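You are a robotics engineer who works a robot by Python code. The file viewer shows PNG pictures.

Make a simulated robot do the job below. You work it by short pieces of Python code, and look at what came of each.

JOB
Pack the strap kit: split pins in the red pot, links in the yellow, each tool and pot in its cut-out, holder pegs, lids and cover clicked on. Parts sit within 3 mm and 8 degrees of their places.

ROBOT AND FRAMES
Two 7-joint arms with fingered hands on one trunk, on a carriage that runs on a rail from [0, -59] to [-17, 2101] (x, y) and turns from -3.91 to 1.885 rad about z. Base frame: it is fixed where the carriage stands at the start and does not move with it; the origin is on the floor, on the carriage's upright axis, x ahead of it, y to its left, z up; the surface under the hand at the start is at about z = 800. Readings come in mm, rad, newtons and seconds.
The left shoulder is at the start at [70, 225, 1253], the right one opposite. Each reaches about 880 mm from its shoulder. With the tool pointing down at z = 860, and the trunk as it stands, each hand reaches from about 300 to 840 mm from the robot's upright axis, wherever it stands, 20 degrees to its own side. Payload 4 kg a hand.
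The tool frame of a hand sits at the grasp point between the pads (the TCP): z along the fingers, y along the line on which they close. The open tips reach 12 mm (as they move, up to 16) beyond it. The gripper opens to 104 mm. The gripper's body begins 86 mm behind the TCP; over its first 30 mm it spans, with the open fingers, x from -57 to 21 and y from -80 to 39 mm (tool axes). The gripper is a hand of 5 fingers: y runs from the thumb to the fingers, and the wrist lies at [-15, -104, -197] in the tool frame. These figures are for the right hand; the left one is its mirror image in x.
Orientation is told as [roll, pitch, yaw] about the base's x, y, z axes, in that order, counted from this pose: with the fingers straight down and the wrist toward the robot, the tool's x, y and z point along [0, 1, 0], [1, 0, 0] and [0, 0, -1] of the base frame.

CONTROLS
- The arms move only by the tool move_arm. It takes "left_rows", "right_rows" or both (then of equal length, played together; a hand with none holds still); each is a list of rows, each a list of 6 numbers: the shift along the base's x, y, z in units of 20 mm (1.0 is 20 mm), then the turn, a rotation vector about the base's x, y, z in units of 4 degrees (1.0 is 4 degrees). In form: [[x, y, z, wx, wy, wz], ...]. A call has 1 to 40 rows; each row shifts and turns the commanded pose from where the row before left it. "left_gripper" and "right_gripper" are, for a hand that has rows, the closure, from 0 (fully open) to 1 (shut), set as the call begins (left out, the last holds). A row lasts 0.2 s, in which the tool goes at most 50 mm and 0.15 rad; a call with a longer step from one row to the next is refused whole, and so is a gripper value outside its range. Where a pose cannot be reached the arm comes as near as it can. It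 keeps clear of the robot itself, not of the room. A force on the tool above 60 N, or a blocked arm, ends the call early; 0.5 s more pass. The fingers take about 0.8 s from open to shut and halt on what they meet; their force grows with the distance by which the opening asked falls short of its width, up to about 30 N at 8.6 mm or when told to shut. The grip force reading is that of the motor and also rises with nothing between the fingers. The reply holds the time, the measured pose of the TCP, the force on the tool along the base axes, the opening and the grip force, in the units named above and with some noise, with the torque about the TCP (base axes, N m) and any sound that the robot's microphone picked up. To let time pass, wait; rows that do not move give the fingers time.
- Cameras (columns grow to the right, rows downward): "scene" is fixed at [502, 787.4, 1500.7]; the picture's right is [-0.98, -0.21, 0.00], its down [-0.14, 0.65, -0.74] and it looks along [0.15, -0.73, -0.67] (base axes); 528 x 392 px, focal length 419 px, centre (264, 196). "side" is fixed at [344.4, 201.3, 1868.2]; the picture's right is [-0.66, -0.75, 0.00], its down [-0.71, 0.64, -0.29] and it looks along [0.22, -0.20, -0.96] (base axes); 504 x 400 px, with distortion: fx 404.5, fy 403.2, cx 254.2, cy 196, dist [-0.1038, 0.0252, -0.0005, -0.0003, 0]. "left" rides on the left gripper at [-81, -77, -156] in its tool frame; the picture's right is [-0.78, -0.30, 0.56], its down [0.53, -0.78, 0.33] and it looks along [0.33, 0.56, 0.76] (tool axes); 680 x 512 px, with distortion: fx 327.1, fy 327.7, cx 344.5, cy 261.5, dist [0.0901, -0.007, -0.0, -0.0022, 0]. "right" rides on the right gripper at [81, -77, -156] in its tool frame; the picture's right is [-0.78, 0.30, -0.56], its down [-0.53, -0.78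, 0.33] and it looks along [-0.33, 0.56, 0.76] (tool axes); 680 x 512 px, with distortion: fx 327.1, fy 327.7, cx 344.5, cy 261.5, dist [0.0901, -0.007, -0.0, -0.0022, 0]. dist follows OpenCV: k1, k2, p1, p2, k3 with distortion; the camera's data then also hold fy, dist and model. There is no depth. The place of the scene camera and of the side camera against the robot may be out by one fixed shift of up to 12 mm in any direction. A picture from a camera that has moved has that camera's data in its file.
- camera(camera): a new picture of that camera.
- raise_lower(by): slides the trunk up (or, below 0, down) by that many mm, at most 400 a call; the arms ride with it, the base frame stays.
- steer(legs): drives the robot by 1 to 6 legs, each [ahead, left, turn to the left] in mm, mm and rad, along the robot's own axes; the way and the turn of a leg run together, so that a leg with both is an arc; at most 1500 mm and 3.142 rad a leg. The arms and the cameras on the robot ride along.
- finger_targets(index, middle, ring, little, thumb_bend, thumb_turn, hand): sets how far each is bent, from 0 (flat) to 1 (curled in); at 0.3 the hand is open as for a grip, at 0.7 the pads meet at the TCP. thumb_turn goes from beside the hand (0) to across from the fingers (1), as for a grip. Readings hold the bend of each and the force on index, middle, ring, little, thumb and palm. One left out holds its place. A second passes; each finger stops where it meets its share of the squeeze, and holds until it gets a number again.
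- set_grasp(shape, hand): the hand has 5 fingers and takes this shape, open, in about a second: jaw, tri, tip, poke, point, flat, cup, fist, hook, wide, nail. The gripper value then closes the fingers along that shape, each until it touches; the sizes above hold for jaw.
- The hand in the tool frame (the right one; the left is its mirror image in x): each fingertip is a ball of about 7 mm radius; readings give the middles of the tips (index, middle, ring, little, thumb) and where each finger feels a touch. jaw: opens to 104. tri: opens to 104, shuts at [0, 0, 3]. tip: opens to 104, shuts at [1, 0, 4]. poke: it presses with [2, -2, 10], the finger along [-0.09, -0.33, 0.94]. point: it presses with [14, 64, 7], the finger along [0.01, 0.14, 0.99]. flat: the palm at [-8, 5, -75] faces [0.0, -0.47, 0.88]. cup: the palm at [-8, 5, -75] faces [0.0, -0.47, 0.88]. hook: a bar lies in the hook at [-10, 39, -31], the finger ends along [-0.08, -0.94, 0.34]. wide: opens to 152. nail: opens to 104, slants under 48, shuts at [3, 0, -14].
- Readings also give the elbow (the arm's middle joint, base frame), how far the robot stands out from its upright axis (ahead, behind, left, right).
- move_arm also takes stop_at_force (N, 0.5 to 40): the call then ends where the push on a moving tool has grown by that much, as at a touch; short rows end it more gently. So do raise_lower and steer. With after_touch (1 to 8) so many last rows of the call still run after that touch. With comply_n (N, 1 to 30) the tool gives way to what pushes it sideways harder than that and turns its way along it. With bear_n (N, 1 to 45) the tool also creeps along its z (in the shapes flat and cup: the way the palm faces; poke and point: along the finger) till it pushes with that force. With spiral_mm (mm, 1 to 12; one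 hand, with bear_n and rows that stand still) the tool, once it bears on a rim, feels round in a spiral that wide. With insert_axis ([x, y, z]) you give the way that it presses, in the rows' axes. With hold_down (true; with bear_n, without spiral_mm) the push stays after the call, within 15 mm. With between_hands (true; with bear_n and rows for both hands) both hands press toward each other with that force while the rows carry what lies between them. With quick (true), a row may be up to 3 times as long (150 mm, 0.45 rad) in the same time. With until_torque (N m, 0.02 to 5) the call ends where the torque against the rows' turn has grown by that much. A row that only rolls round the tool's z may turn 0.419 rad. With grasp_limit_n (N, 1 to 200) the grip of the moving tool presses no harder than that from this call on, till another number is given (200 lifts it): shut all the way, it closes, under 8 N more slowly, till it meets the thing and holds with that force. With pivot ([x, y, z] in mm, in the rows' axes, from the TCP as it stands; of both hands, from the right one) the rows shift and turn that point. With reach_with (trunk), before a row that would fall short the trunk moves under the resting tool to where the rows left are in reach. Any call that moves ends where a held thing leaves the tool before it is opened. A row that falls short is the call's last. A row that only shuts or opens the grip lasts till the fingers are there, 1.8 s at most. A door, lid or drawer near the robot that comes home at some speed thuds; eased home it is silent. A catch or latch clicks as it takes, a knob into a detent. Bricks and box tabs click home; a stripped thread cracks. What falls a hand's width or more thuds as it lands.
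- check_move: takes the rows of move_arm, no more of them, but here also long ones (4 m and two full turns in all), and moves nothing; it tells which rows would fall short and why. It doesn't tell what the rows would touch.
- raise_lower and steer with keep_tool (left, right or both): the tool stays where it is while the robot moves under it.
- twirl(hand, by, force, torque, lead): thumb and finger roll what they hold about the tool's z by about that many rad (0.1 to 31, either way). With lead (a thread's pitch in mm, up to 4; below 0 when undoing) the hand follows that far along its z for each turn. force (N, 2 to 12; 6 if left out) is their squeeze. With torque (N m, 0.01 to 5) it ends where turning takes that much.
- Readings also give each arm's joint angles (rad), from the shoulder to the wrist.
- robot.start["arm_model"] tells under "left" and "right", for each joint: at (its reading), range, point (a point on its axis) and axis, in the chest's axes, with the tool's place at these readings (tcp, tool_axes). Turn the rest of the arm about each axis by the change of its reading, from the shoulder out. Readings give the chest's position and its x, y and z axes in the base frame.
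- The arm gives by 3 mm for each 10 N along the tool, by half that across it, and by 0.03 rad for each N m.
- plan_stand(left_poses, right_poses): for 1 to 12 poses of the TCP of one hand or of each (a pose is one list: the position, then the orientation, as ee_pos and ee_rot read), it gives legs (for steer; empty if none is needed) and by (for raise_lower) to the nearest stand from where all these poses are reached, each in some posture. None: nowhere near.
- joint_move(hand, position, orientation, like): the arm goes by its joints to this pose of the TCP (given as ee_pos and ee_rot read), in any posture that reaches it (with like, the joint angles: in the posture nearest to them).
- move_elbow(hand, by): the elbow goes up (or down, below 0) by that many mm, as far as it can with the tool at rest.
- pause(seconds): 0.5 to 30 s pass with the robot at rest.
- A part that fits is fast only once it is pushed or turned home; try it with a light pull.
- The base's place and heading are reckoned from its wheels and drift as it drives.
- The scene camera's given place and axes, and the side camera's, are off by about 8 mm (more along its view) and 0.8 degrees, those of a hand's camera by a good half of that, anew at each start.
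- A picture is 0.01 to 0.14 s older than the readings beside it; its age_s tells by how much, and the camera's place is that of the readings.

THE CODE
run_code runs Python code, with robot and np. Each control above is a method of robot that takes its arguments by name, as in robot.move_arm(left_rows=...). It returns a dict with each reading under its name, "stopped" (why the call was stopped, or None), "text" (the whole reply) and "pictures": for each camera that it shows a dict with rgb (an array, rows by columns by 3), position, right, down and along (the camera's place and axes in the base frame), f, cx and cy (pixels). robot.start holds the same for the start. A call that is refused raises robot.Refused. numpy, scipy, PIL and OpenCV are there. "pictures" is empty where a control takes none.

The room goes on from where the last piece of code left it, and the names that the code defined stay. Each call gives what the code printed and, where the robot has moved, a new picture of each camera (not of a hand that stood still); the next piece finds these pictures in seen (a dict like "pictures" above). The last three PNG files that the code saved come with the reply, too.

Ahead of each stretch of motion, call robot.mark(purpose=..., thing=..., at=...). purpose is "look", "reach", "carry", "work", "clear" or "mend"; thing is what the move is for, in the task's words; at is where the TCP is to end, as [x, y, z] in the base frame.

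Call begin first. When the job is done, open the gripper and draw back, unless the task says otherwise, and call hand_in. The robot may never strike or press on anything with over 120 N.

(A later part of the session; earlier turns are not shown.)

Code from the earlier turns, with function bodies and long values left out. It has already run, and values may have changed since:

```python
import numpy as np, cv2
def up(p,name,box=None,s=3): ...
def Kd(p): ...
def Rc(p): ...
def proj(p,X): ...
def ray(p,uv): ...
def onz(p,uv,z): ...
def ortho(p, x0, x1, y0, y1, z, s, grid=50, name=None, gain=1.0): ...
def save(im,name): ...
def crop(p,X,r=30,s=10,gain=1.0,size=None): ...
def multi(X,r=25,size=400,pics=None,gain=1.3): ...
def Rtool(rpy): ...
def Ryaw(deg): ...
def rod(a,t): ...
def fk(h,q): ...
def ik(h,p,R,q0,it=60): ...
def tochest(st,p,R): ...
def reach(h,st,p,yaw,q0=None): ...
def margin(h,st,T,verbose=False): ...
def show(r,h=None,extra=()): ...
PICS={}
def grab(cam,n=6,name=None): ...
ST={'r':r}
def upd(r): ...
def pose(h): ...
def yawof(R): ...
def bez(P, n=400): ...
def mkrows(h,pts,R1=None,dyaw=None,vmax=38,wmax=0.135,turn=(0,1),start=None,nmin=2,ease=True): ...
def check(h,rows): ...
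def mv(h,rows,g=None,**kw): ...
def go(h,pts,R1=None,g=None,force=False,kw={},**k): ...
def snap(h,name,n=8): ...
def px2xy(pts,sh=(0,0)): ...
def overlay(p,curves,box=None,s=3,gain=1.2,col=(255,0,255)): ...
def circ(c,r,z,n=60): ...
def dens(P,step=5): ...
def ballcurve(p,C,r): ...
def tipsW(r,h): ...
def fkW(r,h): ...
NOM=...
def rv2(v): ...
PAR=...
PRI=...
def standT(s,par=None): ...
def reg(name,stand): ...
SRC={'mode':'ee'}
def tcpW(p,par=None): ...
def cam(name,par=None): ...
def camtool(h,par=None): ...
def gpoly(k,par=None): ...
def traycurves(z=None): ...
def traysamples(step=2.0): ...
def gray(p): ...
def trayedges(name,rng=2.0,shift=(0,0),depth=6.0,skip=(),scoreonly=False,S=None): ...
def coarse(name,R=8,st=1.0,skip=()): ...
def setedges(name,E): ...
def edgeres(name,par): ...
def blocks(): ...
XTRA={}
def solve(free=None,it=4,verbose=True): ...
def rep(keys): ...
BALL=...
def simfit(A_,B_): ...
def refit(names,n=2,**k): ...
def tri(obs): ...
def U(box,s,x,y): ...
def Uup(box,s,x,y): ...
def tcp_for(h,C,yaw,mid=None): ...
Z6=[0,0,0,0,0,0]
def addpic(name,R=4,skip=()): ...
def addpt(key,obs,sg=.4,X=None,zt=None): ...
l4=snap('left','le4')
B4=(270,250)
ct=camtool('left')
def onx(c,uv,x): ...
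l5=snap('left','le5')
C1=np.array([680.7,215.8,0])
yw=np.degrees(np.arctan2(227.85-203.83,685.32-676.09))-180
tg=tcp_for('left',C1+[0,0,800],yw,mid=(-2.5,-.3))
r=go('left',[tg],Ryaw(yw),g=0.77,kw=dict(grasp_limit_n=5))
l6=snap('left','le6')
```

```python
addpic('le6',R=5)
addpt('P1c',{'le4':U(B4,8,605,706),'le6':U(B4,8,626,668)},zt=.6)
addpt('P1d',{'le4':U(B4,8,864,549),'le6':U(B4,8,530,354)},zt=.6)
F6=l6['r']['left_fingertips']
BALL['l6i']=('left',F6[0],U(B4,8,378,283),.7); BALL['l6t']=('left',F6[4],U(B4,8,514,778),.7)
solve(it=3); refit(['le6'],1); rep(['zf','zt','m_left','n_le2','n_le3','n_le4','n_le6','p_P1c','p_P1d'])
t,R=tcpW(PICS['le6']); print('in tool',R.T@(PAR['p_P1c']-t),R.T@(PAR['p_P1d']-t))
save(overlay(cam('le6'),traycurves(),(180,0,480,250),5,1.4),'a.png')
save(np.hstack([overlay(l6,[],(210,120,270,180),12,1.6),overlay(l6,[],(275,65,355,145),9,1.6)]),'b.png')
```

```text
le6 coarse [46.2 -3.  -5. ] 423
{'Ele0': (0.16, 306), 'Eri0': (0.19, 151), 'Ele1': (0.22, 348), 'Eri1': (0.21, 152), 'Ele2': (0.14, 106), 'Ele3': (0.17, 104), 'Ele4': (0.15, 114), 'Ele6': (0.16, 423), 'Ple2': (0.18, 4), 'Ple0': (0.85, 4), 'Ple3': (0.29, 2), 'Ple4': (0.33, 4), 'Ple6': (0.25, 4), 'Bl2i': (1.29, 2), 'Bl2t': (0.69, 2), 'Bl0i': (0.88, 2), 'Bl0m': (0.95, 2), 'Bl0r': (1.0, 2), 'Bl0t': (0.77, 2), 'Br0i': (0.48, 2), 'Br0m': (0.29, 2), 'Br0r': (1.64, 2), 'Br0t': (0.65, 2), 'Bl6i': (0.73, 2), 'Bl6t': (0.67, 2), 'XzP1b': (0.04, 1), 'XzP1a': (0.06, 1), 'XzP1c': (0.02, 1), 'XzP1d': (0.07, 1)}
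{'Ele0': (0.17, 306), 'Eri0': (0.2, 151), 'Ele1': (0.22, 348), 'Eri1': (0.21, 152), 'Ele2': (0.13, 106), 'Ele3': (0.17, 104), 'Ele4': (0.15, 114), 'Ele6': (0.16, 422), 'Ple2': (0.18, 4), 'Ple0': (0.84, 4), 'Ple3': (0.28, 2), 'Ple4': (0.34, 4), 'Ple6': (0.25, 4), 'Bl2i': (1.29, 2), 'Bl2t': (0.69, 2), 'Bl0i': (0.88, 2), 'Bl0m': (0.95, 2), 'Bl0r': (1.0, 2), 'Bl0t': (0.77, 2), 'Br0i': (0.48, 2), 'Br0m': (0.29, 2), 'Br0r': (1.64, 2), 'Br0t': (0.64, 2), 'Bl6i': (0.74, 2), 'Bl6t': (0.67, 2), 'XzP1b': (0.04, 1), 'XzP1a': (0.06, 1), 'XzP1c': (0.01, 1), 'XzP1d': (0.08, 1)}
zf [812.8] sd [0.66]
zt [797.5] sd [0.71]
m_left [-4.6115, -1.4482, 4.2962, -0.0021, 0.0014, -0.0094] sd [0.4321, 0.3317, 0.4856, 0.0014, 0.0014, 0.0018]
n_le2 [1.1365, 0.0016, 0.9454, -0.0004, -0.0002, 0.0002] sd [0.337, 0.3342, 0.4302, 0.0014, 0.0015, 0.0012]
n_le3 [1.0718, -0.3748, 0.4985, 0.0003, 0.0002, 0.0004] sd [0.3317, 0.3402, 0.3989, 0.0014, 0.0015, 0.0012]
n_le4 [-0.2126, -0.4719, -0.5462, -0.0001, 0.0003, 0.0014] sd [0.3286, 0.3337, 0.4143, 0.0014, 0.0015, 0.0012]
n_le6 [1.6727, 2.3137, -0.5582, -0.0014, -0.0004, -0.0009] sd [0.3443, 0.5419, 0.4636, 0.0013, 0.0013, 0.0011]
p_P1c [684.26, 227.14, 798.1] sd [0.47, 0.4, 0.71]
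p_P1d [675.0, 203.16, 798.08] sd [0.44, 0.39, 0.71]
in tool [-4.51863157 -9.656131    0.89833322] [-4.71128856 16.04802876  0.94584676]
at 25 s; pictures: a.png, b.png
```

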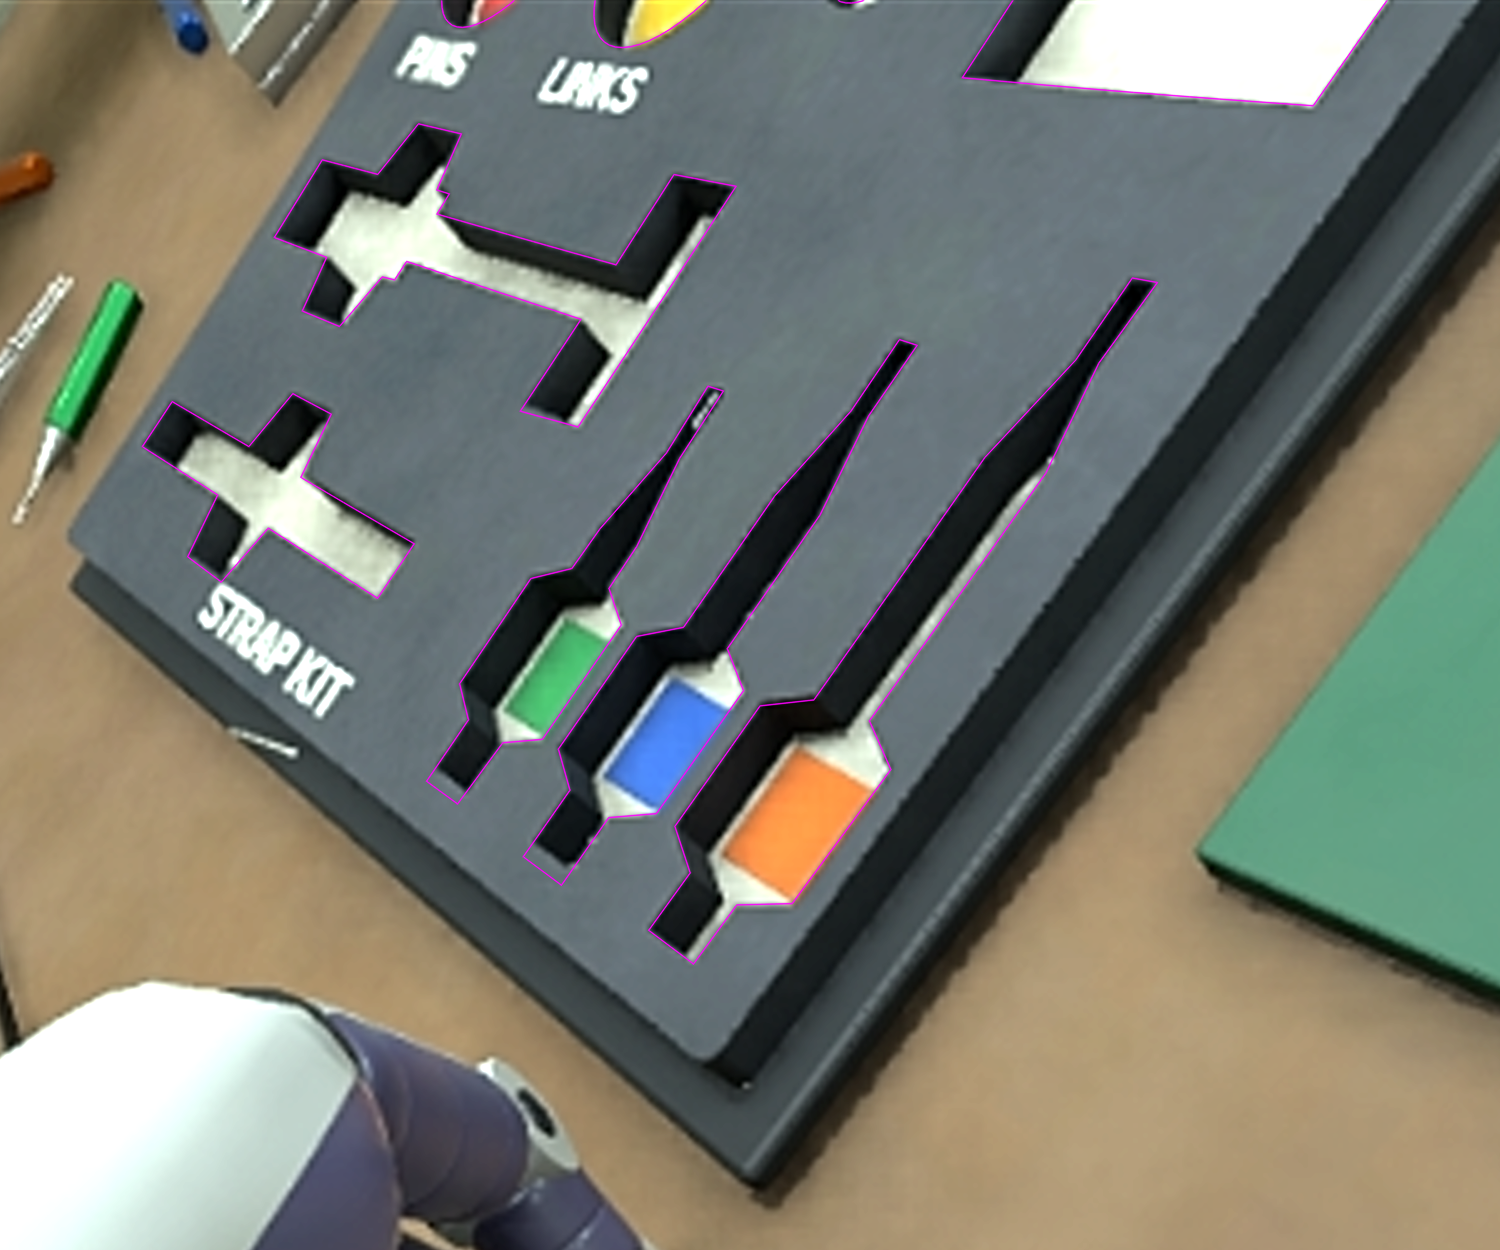

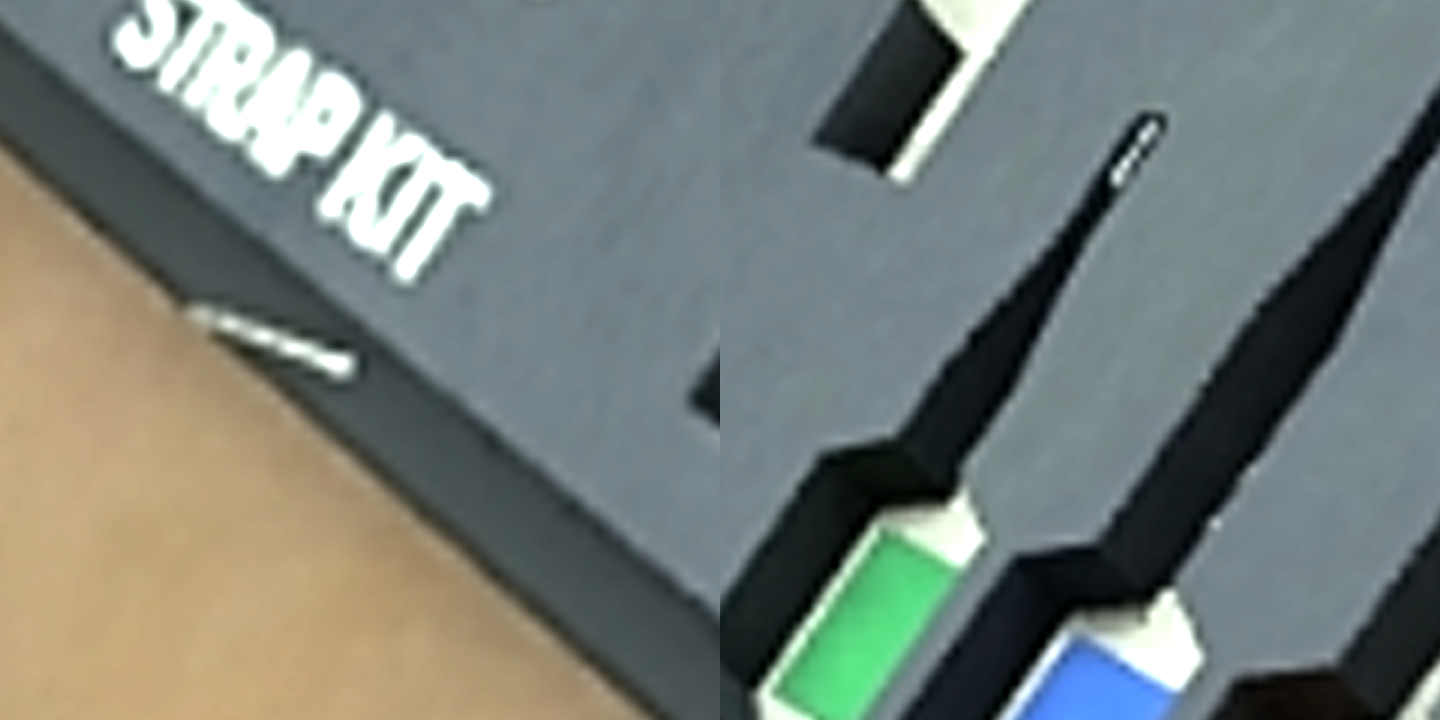

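```python
import copy
keep=copy.deepcopy(PAR)
names=['le0','le1','le2','le3','le4','le6','ri0','ri1']
def ncost(): return sum(np.sum((PAR['n_'+k]/PRI['n_'+k][1])**2) for k in names)
print('ee',ncost())
SRC['mode']='cam'; solve(it=4,verbose=False); print('cam',ncost()); rep(['zf','zt','m_left','s0']+['n_'+k for k in names])
t,R=tcpW(PICS['le6']); print('in tool',R.T@(PAR['p_P1c']-t),R.T@(PAR['p_P1d']-t))
for k in names:
    p=PICS[k];h=p['cam'];t,R=tcpW(p); pf,Rf=fkW(p['r'],h); print(k,'true-ee',(t-p['r'][h+'_ee_pos']).round(1),'true-fk',(t-pf).round(1))
```

```text
ee 32.85400729081355
cam 36.244099034596
zf [812.2] sd [0.66]
zt [796.63] sd [0.71]
m_left [-4.0448, -0.8223, 4.6657, 0.0, 0.0007, -0.0088] sd [0.4305, 0.3304, 0.4843, 0.0014, 0.0014, 0.0018]
s0 [0.7969, -1.0368, 0.0002] sd [0.7078, 1.0718, 0.0015]
n_le0 [-0.302, -0.7887, -0.3558, -0.001, 0.0009, -0.0008] sd [0.6155, 0.61, 0.5514, 0.0013, 0.0014, 0.0013]
n_le1 [0.4779, -0.3525, 0.3403, -0.0001, -0.0004, -0.0003] sd [0.508, 0.4901, 0.5399, 0.0013, 0.0014, 0.0012]
n_le2 [1.2034, -0.085, -0.5831, 0.0005, -0.0006, -0.0001] sd [0.3371, 0.3337, 0.4283, 0.0014, 0.0015, 0.0012]
n_le3 [0.164, 0.2108, 0.9302, -0.0002, 0.0003, 0.0007] sd [0.3311, 0.3395, 0.3987, 0.0014, 0.0015, 0.0012]
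n_le4 [0.1282, -0.6944, 0.7966, -0.0007, 0.0004, 0.0007] sd [0.3281, 0.3331, 0.4138, 0.0014, 0.0015, 0.0012]
n_le6 [2.406, 1.5365, -1.1845, -0.0005, -0.0011, 0.0003] sd [0.3446, 0.5403, 0.4633, 0.0013, 0.0013, 0.0011]
n_ri0 [0.3996, 0.7322, 0.3045, 0.001, -0.0005, -0.0001] sd [0.6213, 0.6122, 0.6002, 0.0014, 0.0014, 0.0013]
n_ri1 [-0.2447, -0.4567, -0.0497, -0.0008, 0.0003, 0.0006] sd [0.6069, 0.5715, 0.5971, 0.0014, 0.0014, 0.0013]
in tool [-3.7797974  -8.98902502  2.18838777] [-4.0126159  16.78864733  2.25619022]
le0 true-ee [ 1.7 -1.8 -0.6] true-fk [ 0.6 -1.9  0.9]
le1 true-ee [-0.2  0.2  0. ] true-fk [-0.1  1.3  0.7]
le2 true-ee [0.7 0.  1.2] true-fk [-0.4  1.1  0.9]
le3 true-ee [ 0.8 -0.6  0.4] true-fk [0.4 0.7 0.7]
le4 true-ee [-0.6 -0.6 -0.6] true-fk [-0.2  0.2  0.3]
le6 true-ee [ 1.6  3.5 -0.1] true-fk [ 1.8  3.6 -0.4]
ri0 true-ee [ 0.9  0.3 -0.5] true-fk [ 1.5  0.4 -0.4]
ri1 true-ee [ 1.2  1.5 -0.1] true-fk [0.4 1.1 0.1]
at 25 s; pictures: none, as the robot has not moved
```

```python
for h in NOM: PAR['o_'+h]=np.zeros(6); PRI['o_'+h]=(np.zeros(6),np.r_[[2.]*3,[.005]*3])
def rawT(p):
    h=p['cam']; r=p['r']
    if '_T2' not in p:
        t1,R1=np.array(r[h+'_ee_pos'],float),Rtool(r[h+'_ee_rot'])
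        R2=Rc(p).T@NOM[h][1]; t2=p['position']-R2@NOM[h][0]
        U_,_,Vt=np.linalg.svd(R1+R2); p['_T2']={'ee':(t1,R1),'cam':(t2,R2),'avg':((t1+t2)/2,U_@Vt)}
    return p['_T2'][SRC['mode']]
def tcpW(p,par=None):
    par=par or PAR; t,R=rawT(p); o=par['o_'+p['cam']]
    n=par['n_'+p['name']]; Rz,ts=standT(p['stand'],par)
    return Rz@(t+R@o[:3]+n[:3])+ts,Rz@rv2(n[3:])@R@rv2(o[3:])
_blocks=blocks
def blocks():
    B=_blocks(); out=[]
    for f,deps,rob,nm in B:
        if nm[0] in 'EP' and PICS[nm[1:]]['cam'] in NOM: deps=deps+['o_'+PICS[nm[1:]]['cam']]
        out.append((f,deps,rob,nm))
    return out
for mode in ['ee','cam','avg']:
    SRC['mode']=mode; solve(it=3,verbose=False); print(mode,ncost()); rep(['zf','zt','m_left','o_left'])
    print({k:PAR['n_'+k][:3].round(1).tolist() for k in names})
    t,R=tcpW(PICS['le6']); print('in tool',R.T@(PAR['p_P1c']-t),R.T@(PAR['p_P1d']-t))
    t,R=tcpW(PICS['le3']); print('table in tool at le3',t[2]-PAR['zt'])
```

```text
ee 29.676280891054688
zf [812.62] sd [1.56]
zt [797.34] sd [1.58]
m_left [-4.1505, -1.6452, 4.6612, -0.0037, 0.0005, -0.0076] sd [0.8856, 0.6953, 1.0754, 0.0039, 0.0044, 0.0036]
o_left [-0.11, -0.37, -0.04, 0.0, 0.0, -0.0] sd [0.65, 0.69, 1.5, 0.0, 0.0, 0.0]
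{'le0': [0.3, -0.5, -0.7], 'le1': [0.1, -0.2, 0.2], 'le2': [1.1, 0.0, 1.0], 'le3': [1.1, -0.4, 0.5], 'le4': [-0.2, -0.5, -0.5], 'le6': [1.4, 2.3, -0.5], 'ri0': [-0.2, 0.4, -0.2], 'ri1': [0.4, -0.1, 0.3]}
in tool [-4.35763761 -9.48634264  1.16474226] [-4.60283529 16.2027558   1.16867663]
table in tool at le3 [-3.4611937]
cam 34.75313828979962
zf [812.36] sd [1.56]
zt [796.78] sd [1.57]
m_left [-4.0022, -1.4985, 4.5781, -0.0028, -0.0001, -0.0073] sd [0.8847, 0.695, 1.075, 0.0039, 0.0044, 0.0036]
o_left [0.51, -0.13, 0.07, 0.0, 0.0, -0.0] sd [0.64, 0.68, 1.5, 0.0, 0.0, 0.0]
{'le0': [-0.3, -0.8, -0.3], 'le1': [0.5, -0.6, 0.4], 'le2': [1.2, -0.2, -0.6], 'le3': [0.2, 0.1, 0.9], 'le4': [0.1, -0.8, 0.8], 'le6': [2.0, 1.7, -1.2], 'ri0': [0.4, 0.7, 0.3], 'ri1': [-0.3, -0.6, -0.1]}
in tool [-3.97730647 -9.11245801  1.97782295] [-4.24310016 16.66861796  1.97537347]
table in tool at le3 [-3.15777708]
avg 26.51951192338651
zf [812.49] sd [1.56]
zt [797.06] sd [1.57]
m_left [-4.0771, -1.5711, 4.6178, -0.0032, 0.0002, -0.0075] sd [0.8851, 0.6952, 1.0752, 0.0039, 0.0044, 0.0036]
o_left [0.2, -0.25, 0.01, 0.0, 0.0, -0.0] sd [0.65, 0.69, 1.5, 0.0, 0.0, 0.0]
{'le0': [-0.0, -0.6, -0.5], 'le1': [0.3, -0.4, 0.3], 'le2': [1.2, -0.1, 0.2], 'le3': [0.6, -0.1, 0.7], 'le4': [-0.0, -0.6, 0.1], 'le6': [1.7, 2.0, -0.9], 'ri0': [0.1, 0.6, 0.0], 'ri1': [0.1, -0.4, 0.1]}
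in tool [-4.16465519 -9.29694689  1.57904789] [-4.42352785 16.43788011  1.58125941]
table in tool at le3 [-3.30146457]
at 25 s; pictures: none, as the robot has not moved
```

```python
SRC['mode']='avg'
for h in NOM: PAR['j_'+h]=np.zeros(7); PRI['j_'+h]=(np.zeros(7),np.full(7,.003))
def jac(r,h):
    pp,RR,pts,axs=fk(h,r[h+'_joint angles']); C=np.array(r['chest axes']).T
    return np.vstack([C@np.cross(axs,pp-pts).T,C@axs.T])
def tcpW(p,par=None):
    par=par or PAR; t,R=rawT(p); h=p['cam']; o=par['o_'+h]
    if '_J' not in p: p['_J']=jac(p['r'],h)
    n=par['n_'+p['name']]+p['_J']@par['j_'+h]; Rz,ts=standT(p['stand'],par)
    return Rz@(t+R@o[:3]+n[:3])+ts,Rz@rv2(n[3:])@R@rv2(o[3:])
def blocks():
    out=[]
    for f,deps,rob,nm in _blocks():
        if nm[0] in 'EP' and PICS[nm[1:]]['cam'] in NOM: deps=deps+['o_'+PICS[nm[1:]]['cam'],'j_'+PICS[nm[1:]]['cam']]
        out.append((f,deps,rob,nm))
    return out
for h in NOM: PRI['o_'+h]=(np.zeros(6),np.r_[[1.]*3,[.003]*3])
solve(it=3,verbose=False); print(ncost()); rep(['zf','zt','m_left','o_left']); print(PAR['j_left'].round(4),{k:PAR['n_'+k][:3].round(1).tolist() for k in names})
t,R=tcpW(PICS['le6']); a=R.T@(PAR['p_P1c']-t); b=R.T@(PAR['p_P1d']-t); print(a,b)
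def Rx(d): return rod(np.array([1.,0,0]),np.radians(d))
def Ry(d): return rod(np.array([0,1.,0]),np.radians(d))
p0,Rs=pose('left'); m=(a+b)/2
tg=p0+Rs@np.array([m[0]+2.9,m[1]+.4,0])+[0,0,-3.5]
robot.mark(purpose='mend',thing='split pin',at=tg.round(1).tolist())
r=go('left',[tg],Ryaw(yawof(Rs))@Rx(-2.3),g=0.80,vmax=4); show(r,'left')
r=mv('left',[Z6]*7,bear_n=4); show(r,'left'); print(r['left_moment'])
l7=snap('left','le7'); reg('le7','s1')
save(overlay(l7,[],(270,250,400,380),8,1.8),'a.png')
```

```text
9.284471906949026
zf [813.81] sd [1.36]
zt [797.96] sd [1.37]
m_left [-4.0884, -1.7481, 3.6488, -0.0004, -0.0011, -0.0053] sd [0.7234, 0.6059, 0.9018, 0.003, 0.0036, 0.0033]
o_left [-0.77, -0.83, 0.26, 0.0, -0.0, 0.0] sd [0.63, 0.62, 0.93, 0.0, 0.0, 0.0]
[ 0.0034  0.0034  0.0015 -0.0028  0.0007  0.0011 -0.0004] {'le0': [-0.1, -0.3, -0.3], 'le1': [0.2, -0.1, 0.4], 'le2': [0.8, 0.0, 0.0], 'le3': [0.1, -0.2, 0.4], 'le4': [-0.5, -0.6, -0.1], 'le6': [0.8, 1.0, -0.5], 'ri0': [0.2, 0.2, 0.1], 'ri1': [-0.1, -0.1, 0.1]}
[-3.45745238 -8.79226131  2.937366  ] [-3.84756747 17.17583399  2.90156506]
stopped: None t 25.6
left pos [680.1, 210.3, 796.0] rot [0.0, -2.4, -110.7] F [0.7, -0.1, -0.3] w 20.4 g 0.1
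   ff [0.1, 0.1, 0.0, 0.1, 0.0, 0.0] tips [-3.1, 18.3, -13.8] [-2.6, -18.0, -15.1] q [0.382, 0.88, -0.255, 0.995, 1.623, -1.41, -1.648] el [443.6, 421.0, 1056.1]
   extra {"left joints allow a turn about the tool's z of": [1.396, -4.887]}
   chest [-1.3, 158.9, 1251.8] base [-1.8, 156.1, -0.695]
stopped: None t 27.3
left pos [681.4, 211.1, 791.9] rot [0.0, -2.3, -110.6] F [0.3, 0.6, 4.6] w 20.6 g 0.0
   ff [0.3, 0.0, 0.1, 0.0, 3.5, 0.2] tips [-3.1, 18.3, -13.8] [-2.0, -17.4, -15.5] q [0.387, 0.873, -0.258, 0.983, 1.618, -1.407, -1.653] el [439.9, 418.2, 1054.1]
   extra {'left_mean force': [-0.39, 0.28, 2.83], 'left_touch': [None, None, None, None, [-0.9, -19.4, -7.6]], 'right_mean force': [-0.06, -0.04, -0.11], "left joints allow a turn about the tool's z of": [1.396, -4.887]}
   chest [-1.2, 160.2, 1253.1] base [-1.8, 156.1, -0.695]
[0.06, -0.02, 0.02]
at 28 s; pictures: scene, left, side, a.png
```

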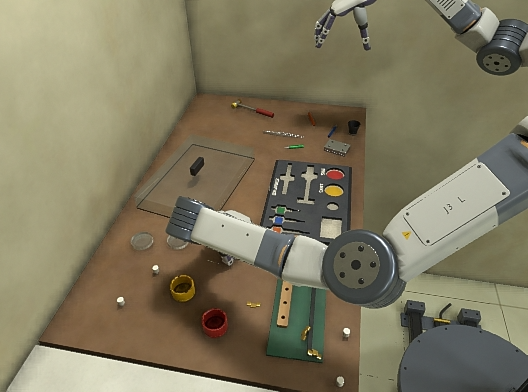

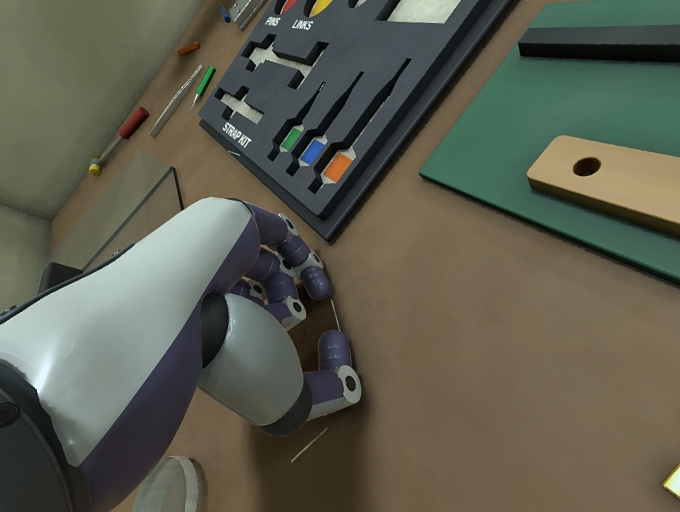

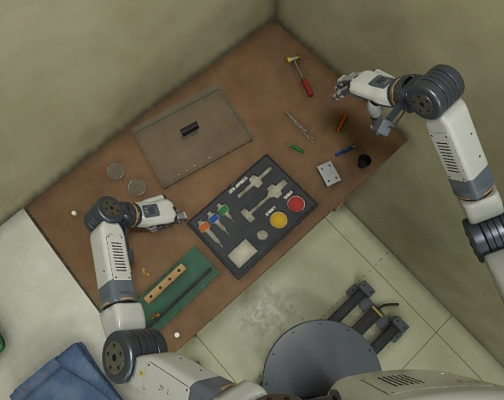

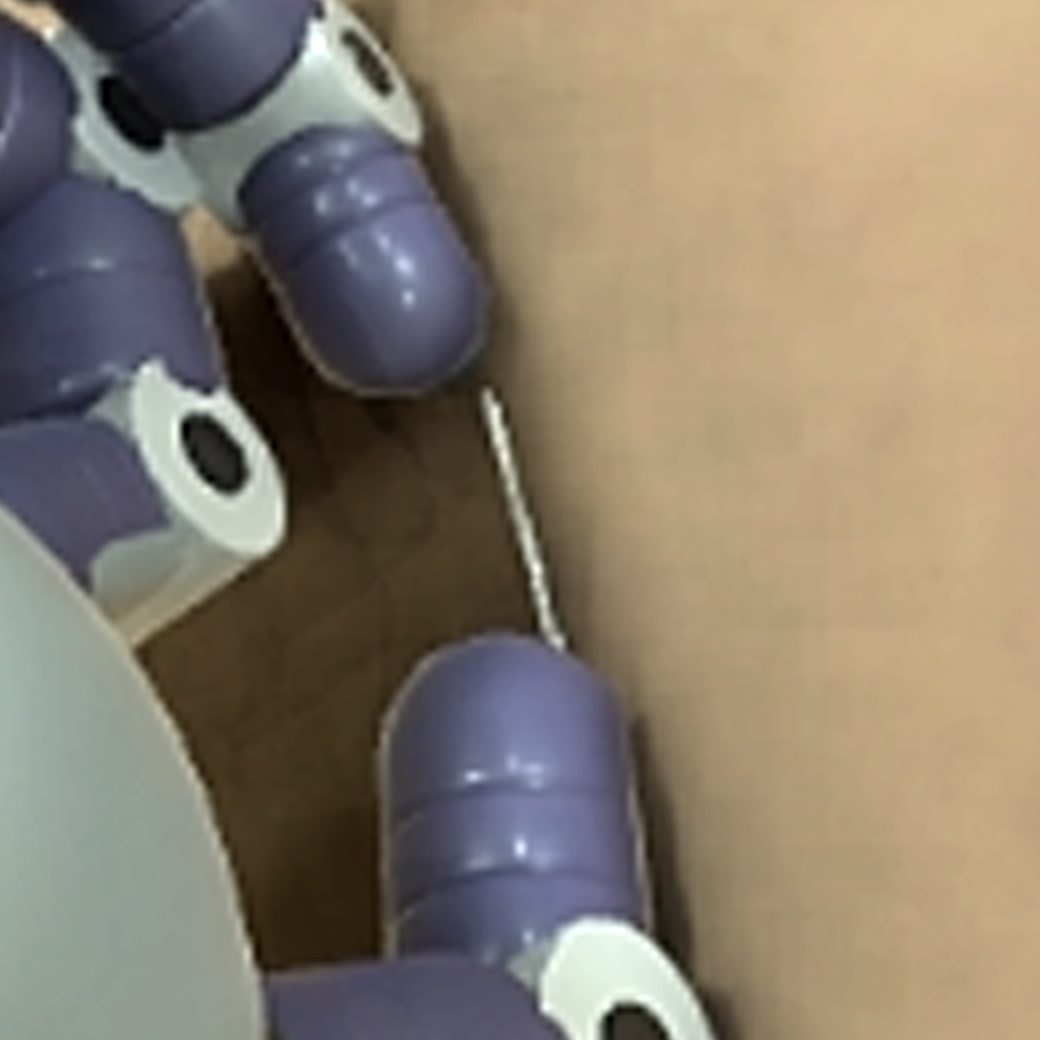

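```python
addpic('le7'); addpt('P1d',{'le7':U(B4,8,490,392)}); solve(it=2,verbose=False)
t,R=tcpW(PICS['le7']); print(R.T@(PAR['p_P1c']-t),R.T@(PAR['p_P1d']-t),PAR['zt'],t)
r=mv('left',[Z6]*3,g=1,grasp_limit_n=4,bear_n=4); show(r,'left')
l8=snap('left','le8'); reg('le8','s1')
save(overlay(l8,[],(270,250,400,380),8,1.8),'a.png')
```

```text
le7 coarse [57.2  0.  -0.5] 438
[ -2.67106021 -13.80885884  -4.86860453] [-3.20624395 12.14377769 -3.82545276] [798.31709355] [683.56517325 213.75076459 794.61546102]
stopped: None t 28.7
left pos [680.4, 209.9, 792.8] rot [0.0, -2.5, -110.8] F [1.4, -0.3, 2.9] w 12.3 g 4.5
   ff [1.1, 0.0, 0.0, 0.1, 2.6, 0.1] tips [-3.8, 12.8, -14.9] [-3.2, -14.0, -15.6] q [0.389, 0.871, -0.26, 0.979, 1.618, -1.408, -1.656] el [439.8, 416.9, 1055.1]
   extra {'left_mean force': [-0.02, -0.18, 3.51], 'left_touch': [[-5.8, 7.1, -7.8], None, None, None, [-4.9, -17.0, -9.0]], 'right_mean force': [0.11, -0.22, -0.05], "left joints allow a turn about the tool's z of": [1.396, -4.887]}
   chest [-0.7, 159.9, 1253.0] base [-1.8, 156.1, -0.695]
at 29 s; pictures: scene, left, side, a.png
```

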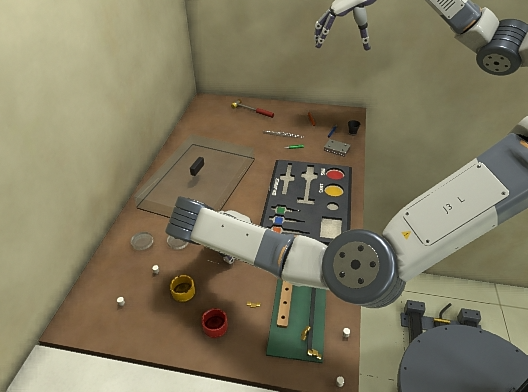

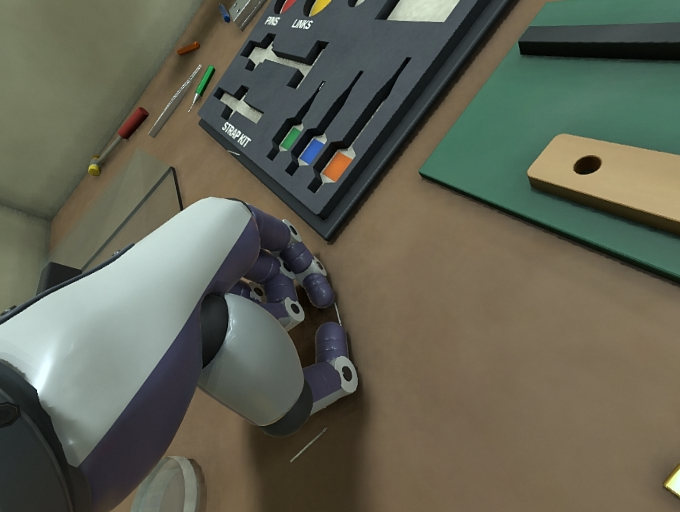

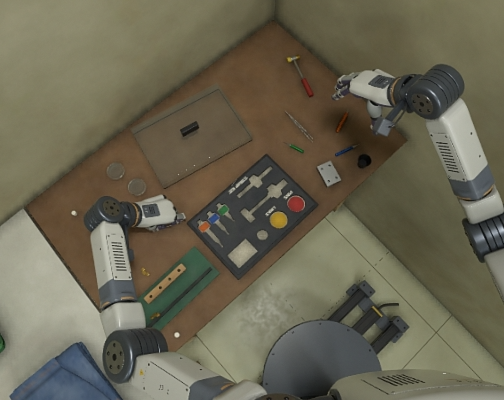

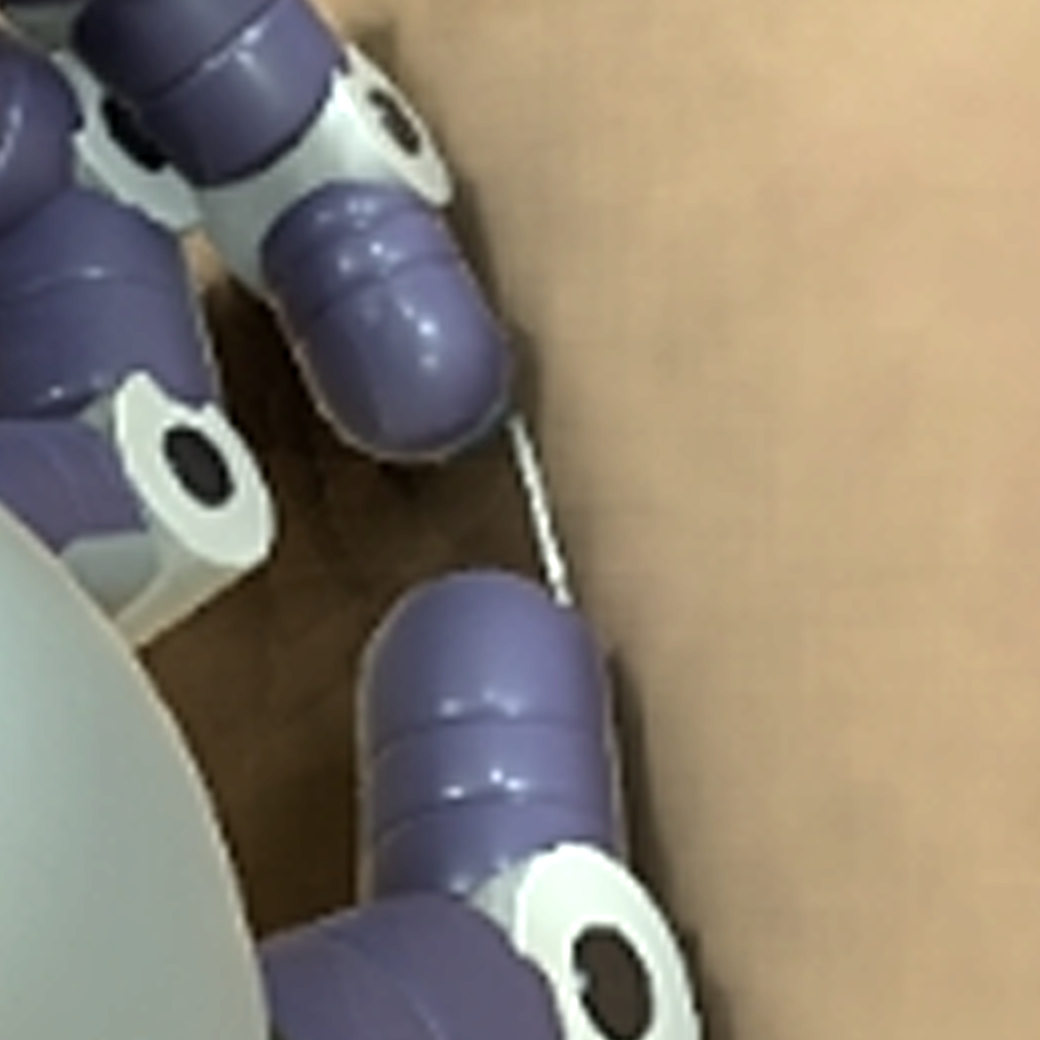

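```python
robot.mark(purpose='carry',thing='split pin',at=[680,210,830])
r=mv('left',[[0,0,.15,0,0,0],[0,0,.3,0,0,0]]+[[0,0,.4,0,0,0]]*4); show(r,'left')
l9=snap('left','le9'); reg('le9','s1')
save(overlay(l9,[],(270,250,400,380),8,1.8),'a.png')
```

```text
stopped: stopped in row 3 (left hand): the held thing left the tool; the commanded pose is now the measured one t 29.6
left pos [680.2, 211.2, 793.6] rot [-0.1, -2.4, -110.6] F [0.2, 0.1, 1.0] w 6.7 g 3.0
   ff [0.0, 0.0, 0.1, 0.0, 0.0, 0.0] tips [-4.4, 8.3, -16.1] [-3.4, -10.7, -15.5] q [0.386, 0.874, -0.255, 0.986, 1.618, -1.41, -1.651] el [439.9, 418.8, 1051.9]
   extra {"left joints allow a turn about the tool's z of": [1.396, -4.887], 'stopped in row 3 (left hand)': 'the held thing left the tool; the commanded pose is now the measured one'}
   chest [-1.4, 159.2, 1252.5] base [-1.8, 156.1, -0.695]
at 30 s; pictures: scene, left, side, a.png
```

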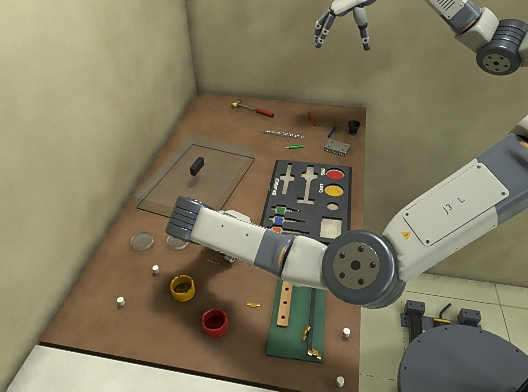

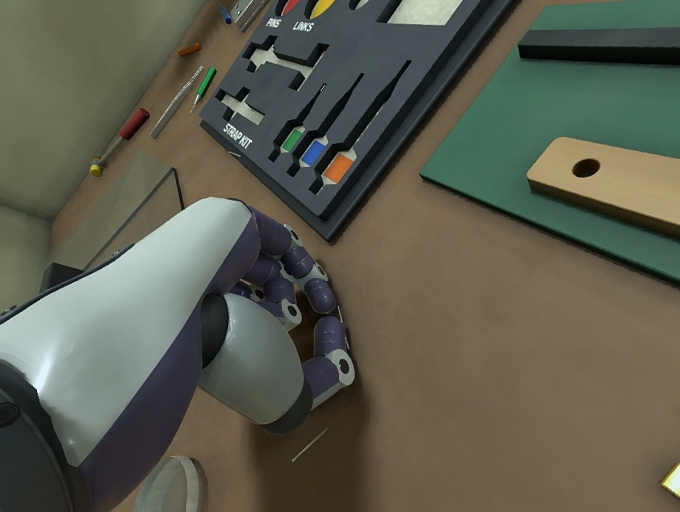

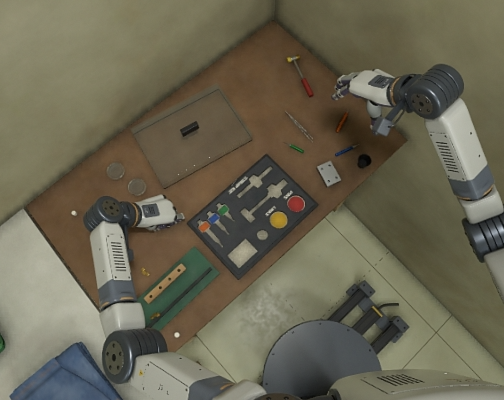

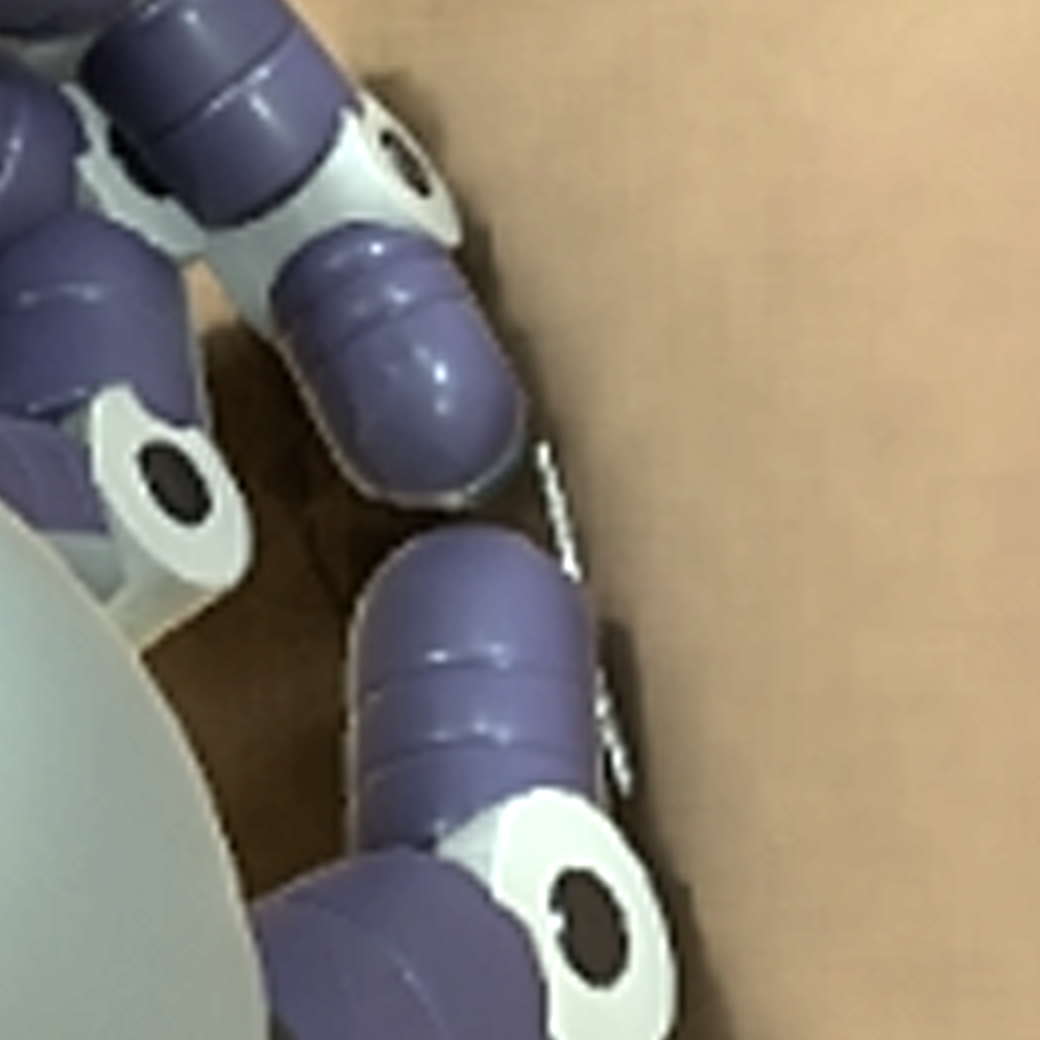

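```python
for k in ['le8','le9']: addpic(k)
solve(it=2,verbose=False)
def intool(name,uv,z):
    c=cam(name); t,R=tcpW(PICS[name]); X=np.atleast_2d(onz(c,uv,z)); return ((X-t)@R).round(1),X.round(1)
zt=PAR['zt'][0]
print('le7',intool('le7',[U(B4,8,490,392),U(B4,8,558,647)],zt+.6))
print('le8',intool('le8',[U(B4,8,514,420),U(B4,8,565,603)],zt+.6))
print('le9',intool('le9',[U(B4,8,541,443),U(B4,8,628,790)],zt+.6))
for k in ['le7','le8','le9']: print(k,tcpW(PICS[k])[0].round(2),PICS[k]['r']['left_bend'])
save(np.hstack([overlay(PICS[k],[],(310,285,355,355),12,2.6) for k in ['le7','le8','le9']]),'a.png')
save(np.hstack([overlay(PICS['le8'],[],(280,415,340,475),12,2.2),overlay(PICS['le4'],[],(335,305,395,365),12,1.4)]),'b.png')
```

```text
le8 coarse [58.2 -1.  -1.5] 433
le9 coarse [59.  -0.5  0.5] 446
le7 (array([[-3.5, 12.1, -3.8],
       [-3. , -8.4, -4.6]]), array([[676. , 203.7, 799.3],
       [683.6, 222.8, 799.3]]))
le8 (array([[-5.2,  8.4, -4.8],
       [-5. , -6.3, -5.5]]), array([[675.8, 207.6, 799.3],
       [681.2, 221.3, 799.3]]))
le9 (array([[ -5.9,   6.6,  -3.2],
       [ -4.7, -19.6,  -4.4]]), array([[675.5, 210. , 799.3],
       [685.8, 234. , 799.3]]))
le7 [683.48 213.72 795.02] [0.72, 0.93, 0.95, 0.96, 0.5, 1.0]
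le8 [683.6  213.43 794.1 ] [0.74, 0.95, 0.97, 0.98, 0.5, 1.0]
le9 [683.28 213.9  795.77] [0.75, 0.97, 0.99, 1.0, 0.5, 1.0]
at 30 s; pictures: a.png, b.png
```

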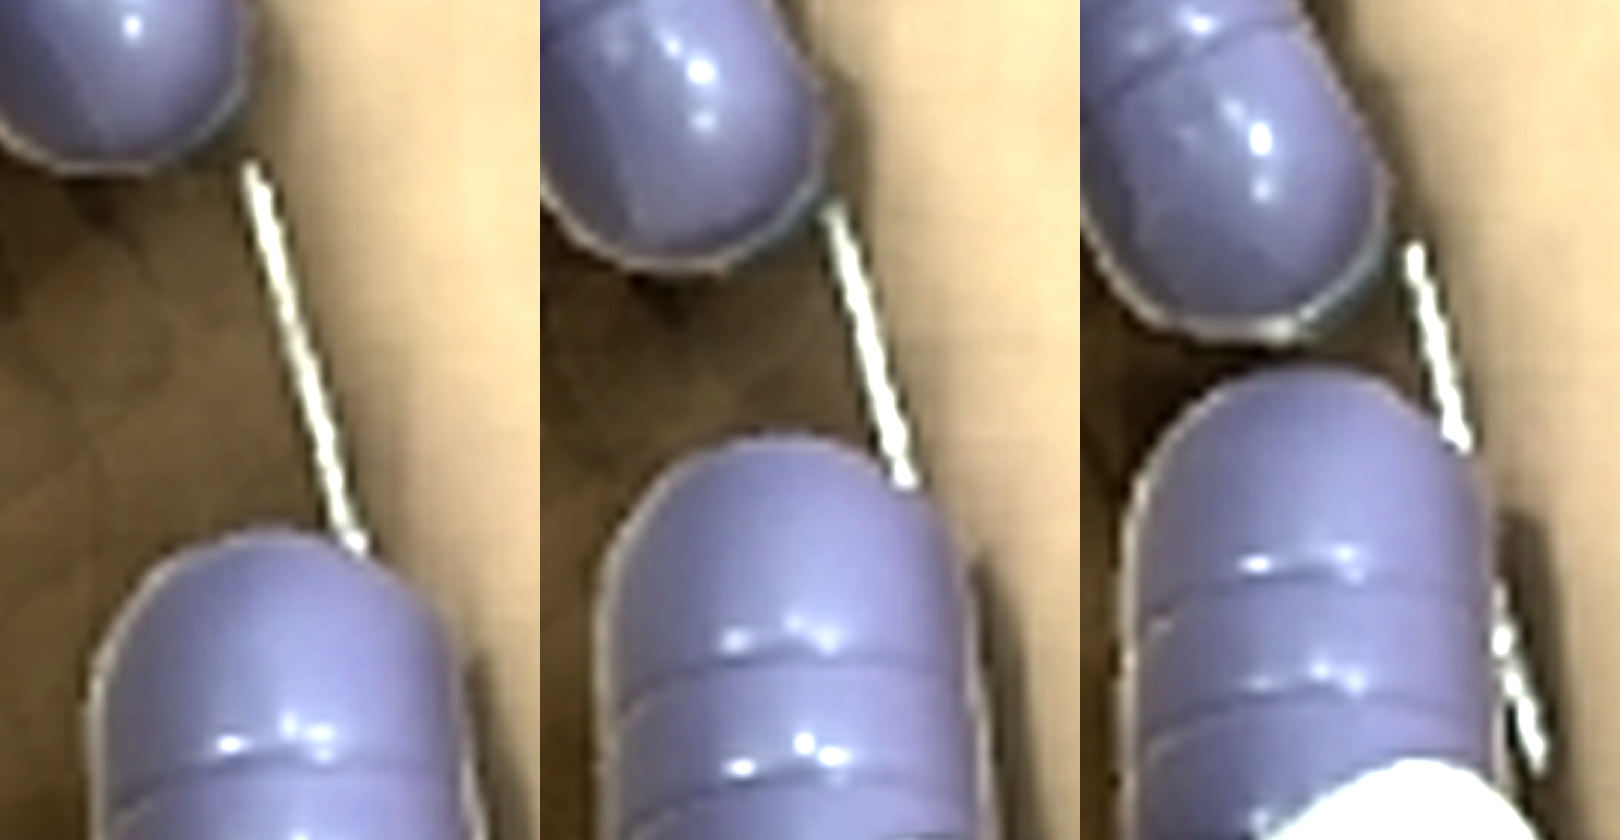

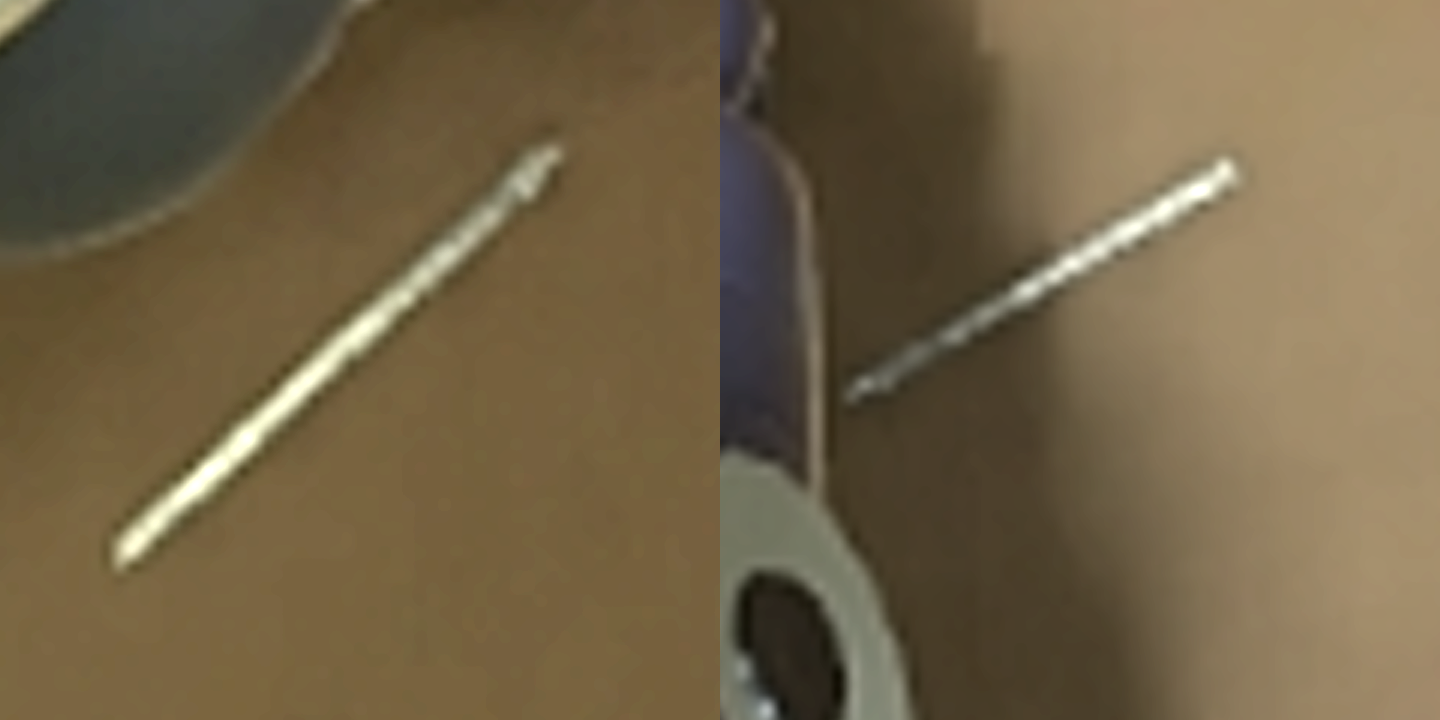

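```python
def touchcon(name,pt,sg=1.0,zkey='zt'):
    p=PICS[name];h=p['cam']
    XTRA['t'+name]=(lambda par:np.array([((lambda t,R:(t+R@np.array(pt))[2])(*tcpW(p,par))-par[zkey][0])/sg]),[zkey,'n_'+name,'o_'+h,'j_'+h])
touchcon('le7',[-2,-17.4,-7.2],1.0)
addpt('P2a',{'le8':U((280,415),12,563,150),'le0':Uup((290,160),9,909,447)},zt=.6,sg=.5)
addpt('P2b',{'le8':U((280,415),12,118,565),'le0':Uup((290,160),9,875,352)},zt=.6,sg=.5)
solve(it=3,verbose=False); rep(['zf','zt','m_left','p_P2a','p_P2b'])
def rel(name,X):
    # world point -> command frame near the pose of picture `name`
    p=PICS[name]; h=p['cam']; t,R=tcpW(p); t1,R1=np.array(p['r'][h+'_ee_pos']),Rtool(p['r'][h+'_ee_rot'])
    Rz,_=standT(p['stand'])
    return t1+(np.asarray(X)-t)@Rz
for k in ['le3','le7','le8']: t,R=tcpW(PICS[k]); print(k,'table in tool',t[2]-PAR['zt'][0])
a,b=PAR['p_P2a'],PAR['p_P2b']; d=b-a; yw=np.degrees(np.arctan2(d[1],d[0]))-90; C=rel('le9',(a+b)/2); print(C,yw,np.linalg.norm(d))
tg=tcp_for('left',[C[0],C[1],796.5],yw,mid=(-3,0.5))
p0,_=pose('left')
robot.mark(purpose='reach',thing='split pin',at=tg.round(1).tolist())
r=mv('left',[[0,0,.3,0,0,0]])
r=go('left',[p0+[8,6,22],tg+[0,0,18],tg],Ryaw(yw)@Rx(-2.3),g=0.88,vmax=25); show(r,'left')
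l10=snap('left','le10'); reg('le10','s1'); addpic('le10')
save(overlay(l10,[],(270,250,400,380),8,1.8),'a.png')
```

```text
zf [815.39] sd [1.22]
zt [799.59] sd [1.21]
m_left [-4.561, -2.0429, 2.6291, 0.0005, -0.0018, -0.0061] sd [0.6695, 0.5903, 0.8078, 0.0028, 0.0034, 0.0033]
p_P2a [717.66, 253.74, 800.21] sd [0.77, 0.68, 1.23]
p_P2b [744.06, 250.61, 800.19] sd [0.86, 0.71, 1.23]
le3 table in tool -4.266829514896131
le7 table in tool -4.942770979379475
le8 table in tool -5.712043811486865
[727.66461144 250.26602638 798.30176257] -96.75189302705606 26.58905666396528
stopped: None t 32.0
left pos [728.9, 251.7, 796.8] rot [0.0, -2.4, -96.5] F [-0.7, 0.3, 0.4] w 12.4 g 0.1
   ff [0.0, 0.0, 0.0, 0.0, 0.0, 0.0] tips [-3.3, 13.8, -14.1] [-2.1, -14.4, -15.6] q [0.445, 0.887, -0.202, 0.803, 1.607, -1.351, -1.611] el [452.7, 410.2, 1064.2]
   extra {"left joints allow a turn about the tool's z of": [0.349, -4.014]}
   chest [-1.9, 159.5, 1252.5] base [-1.8, 156.1, -0.695]
le10 coarse [21.  0.  0.] 165
at 32 s; pictures: scene, left, side, a.png
```

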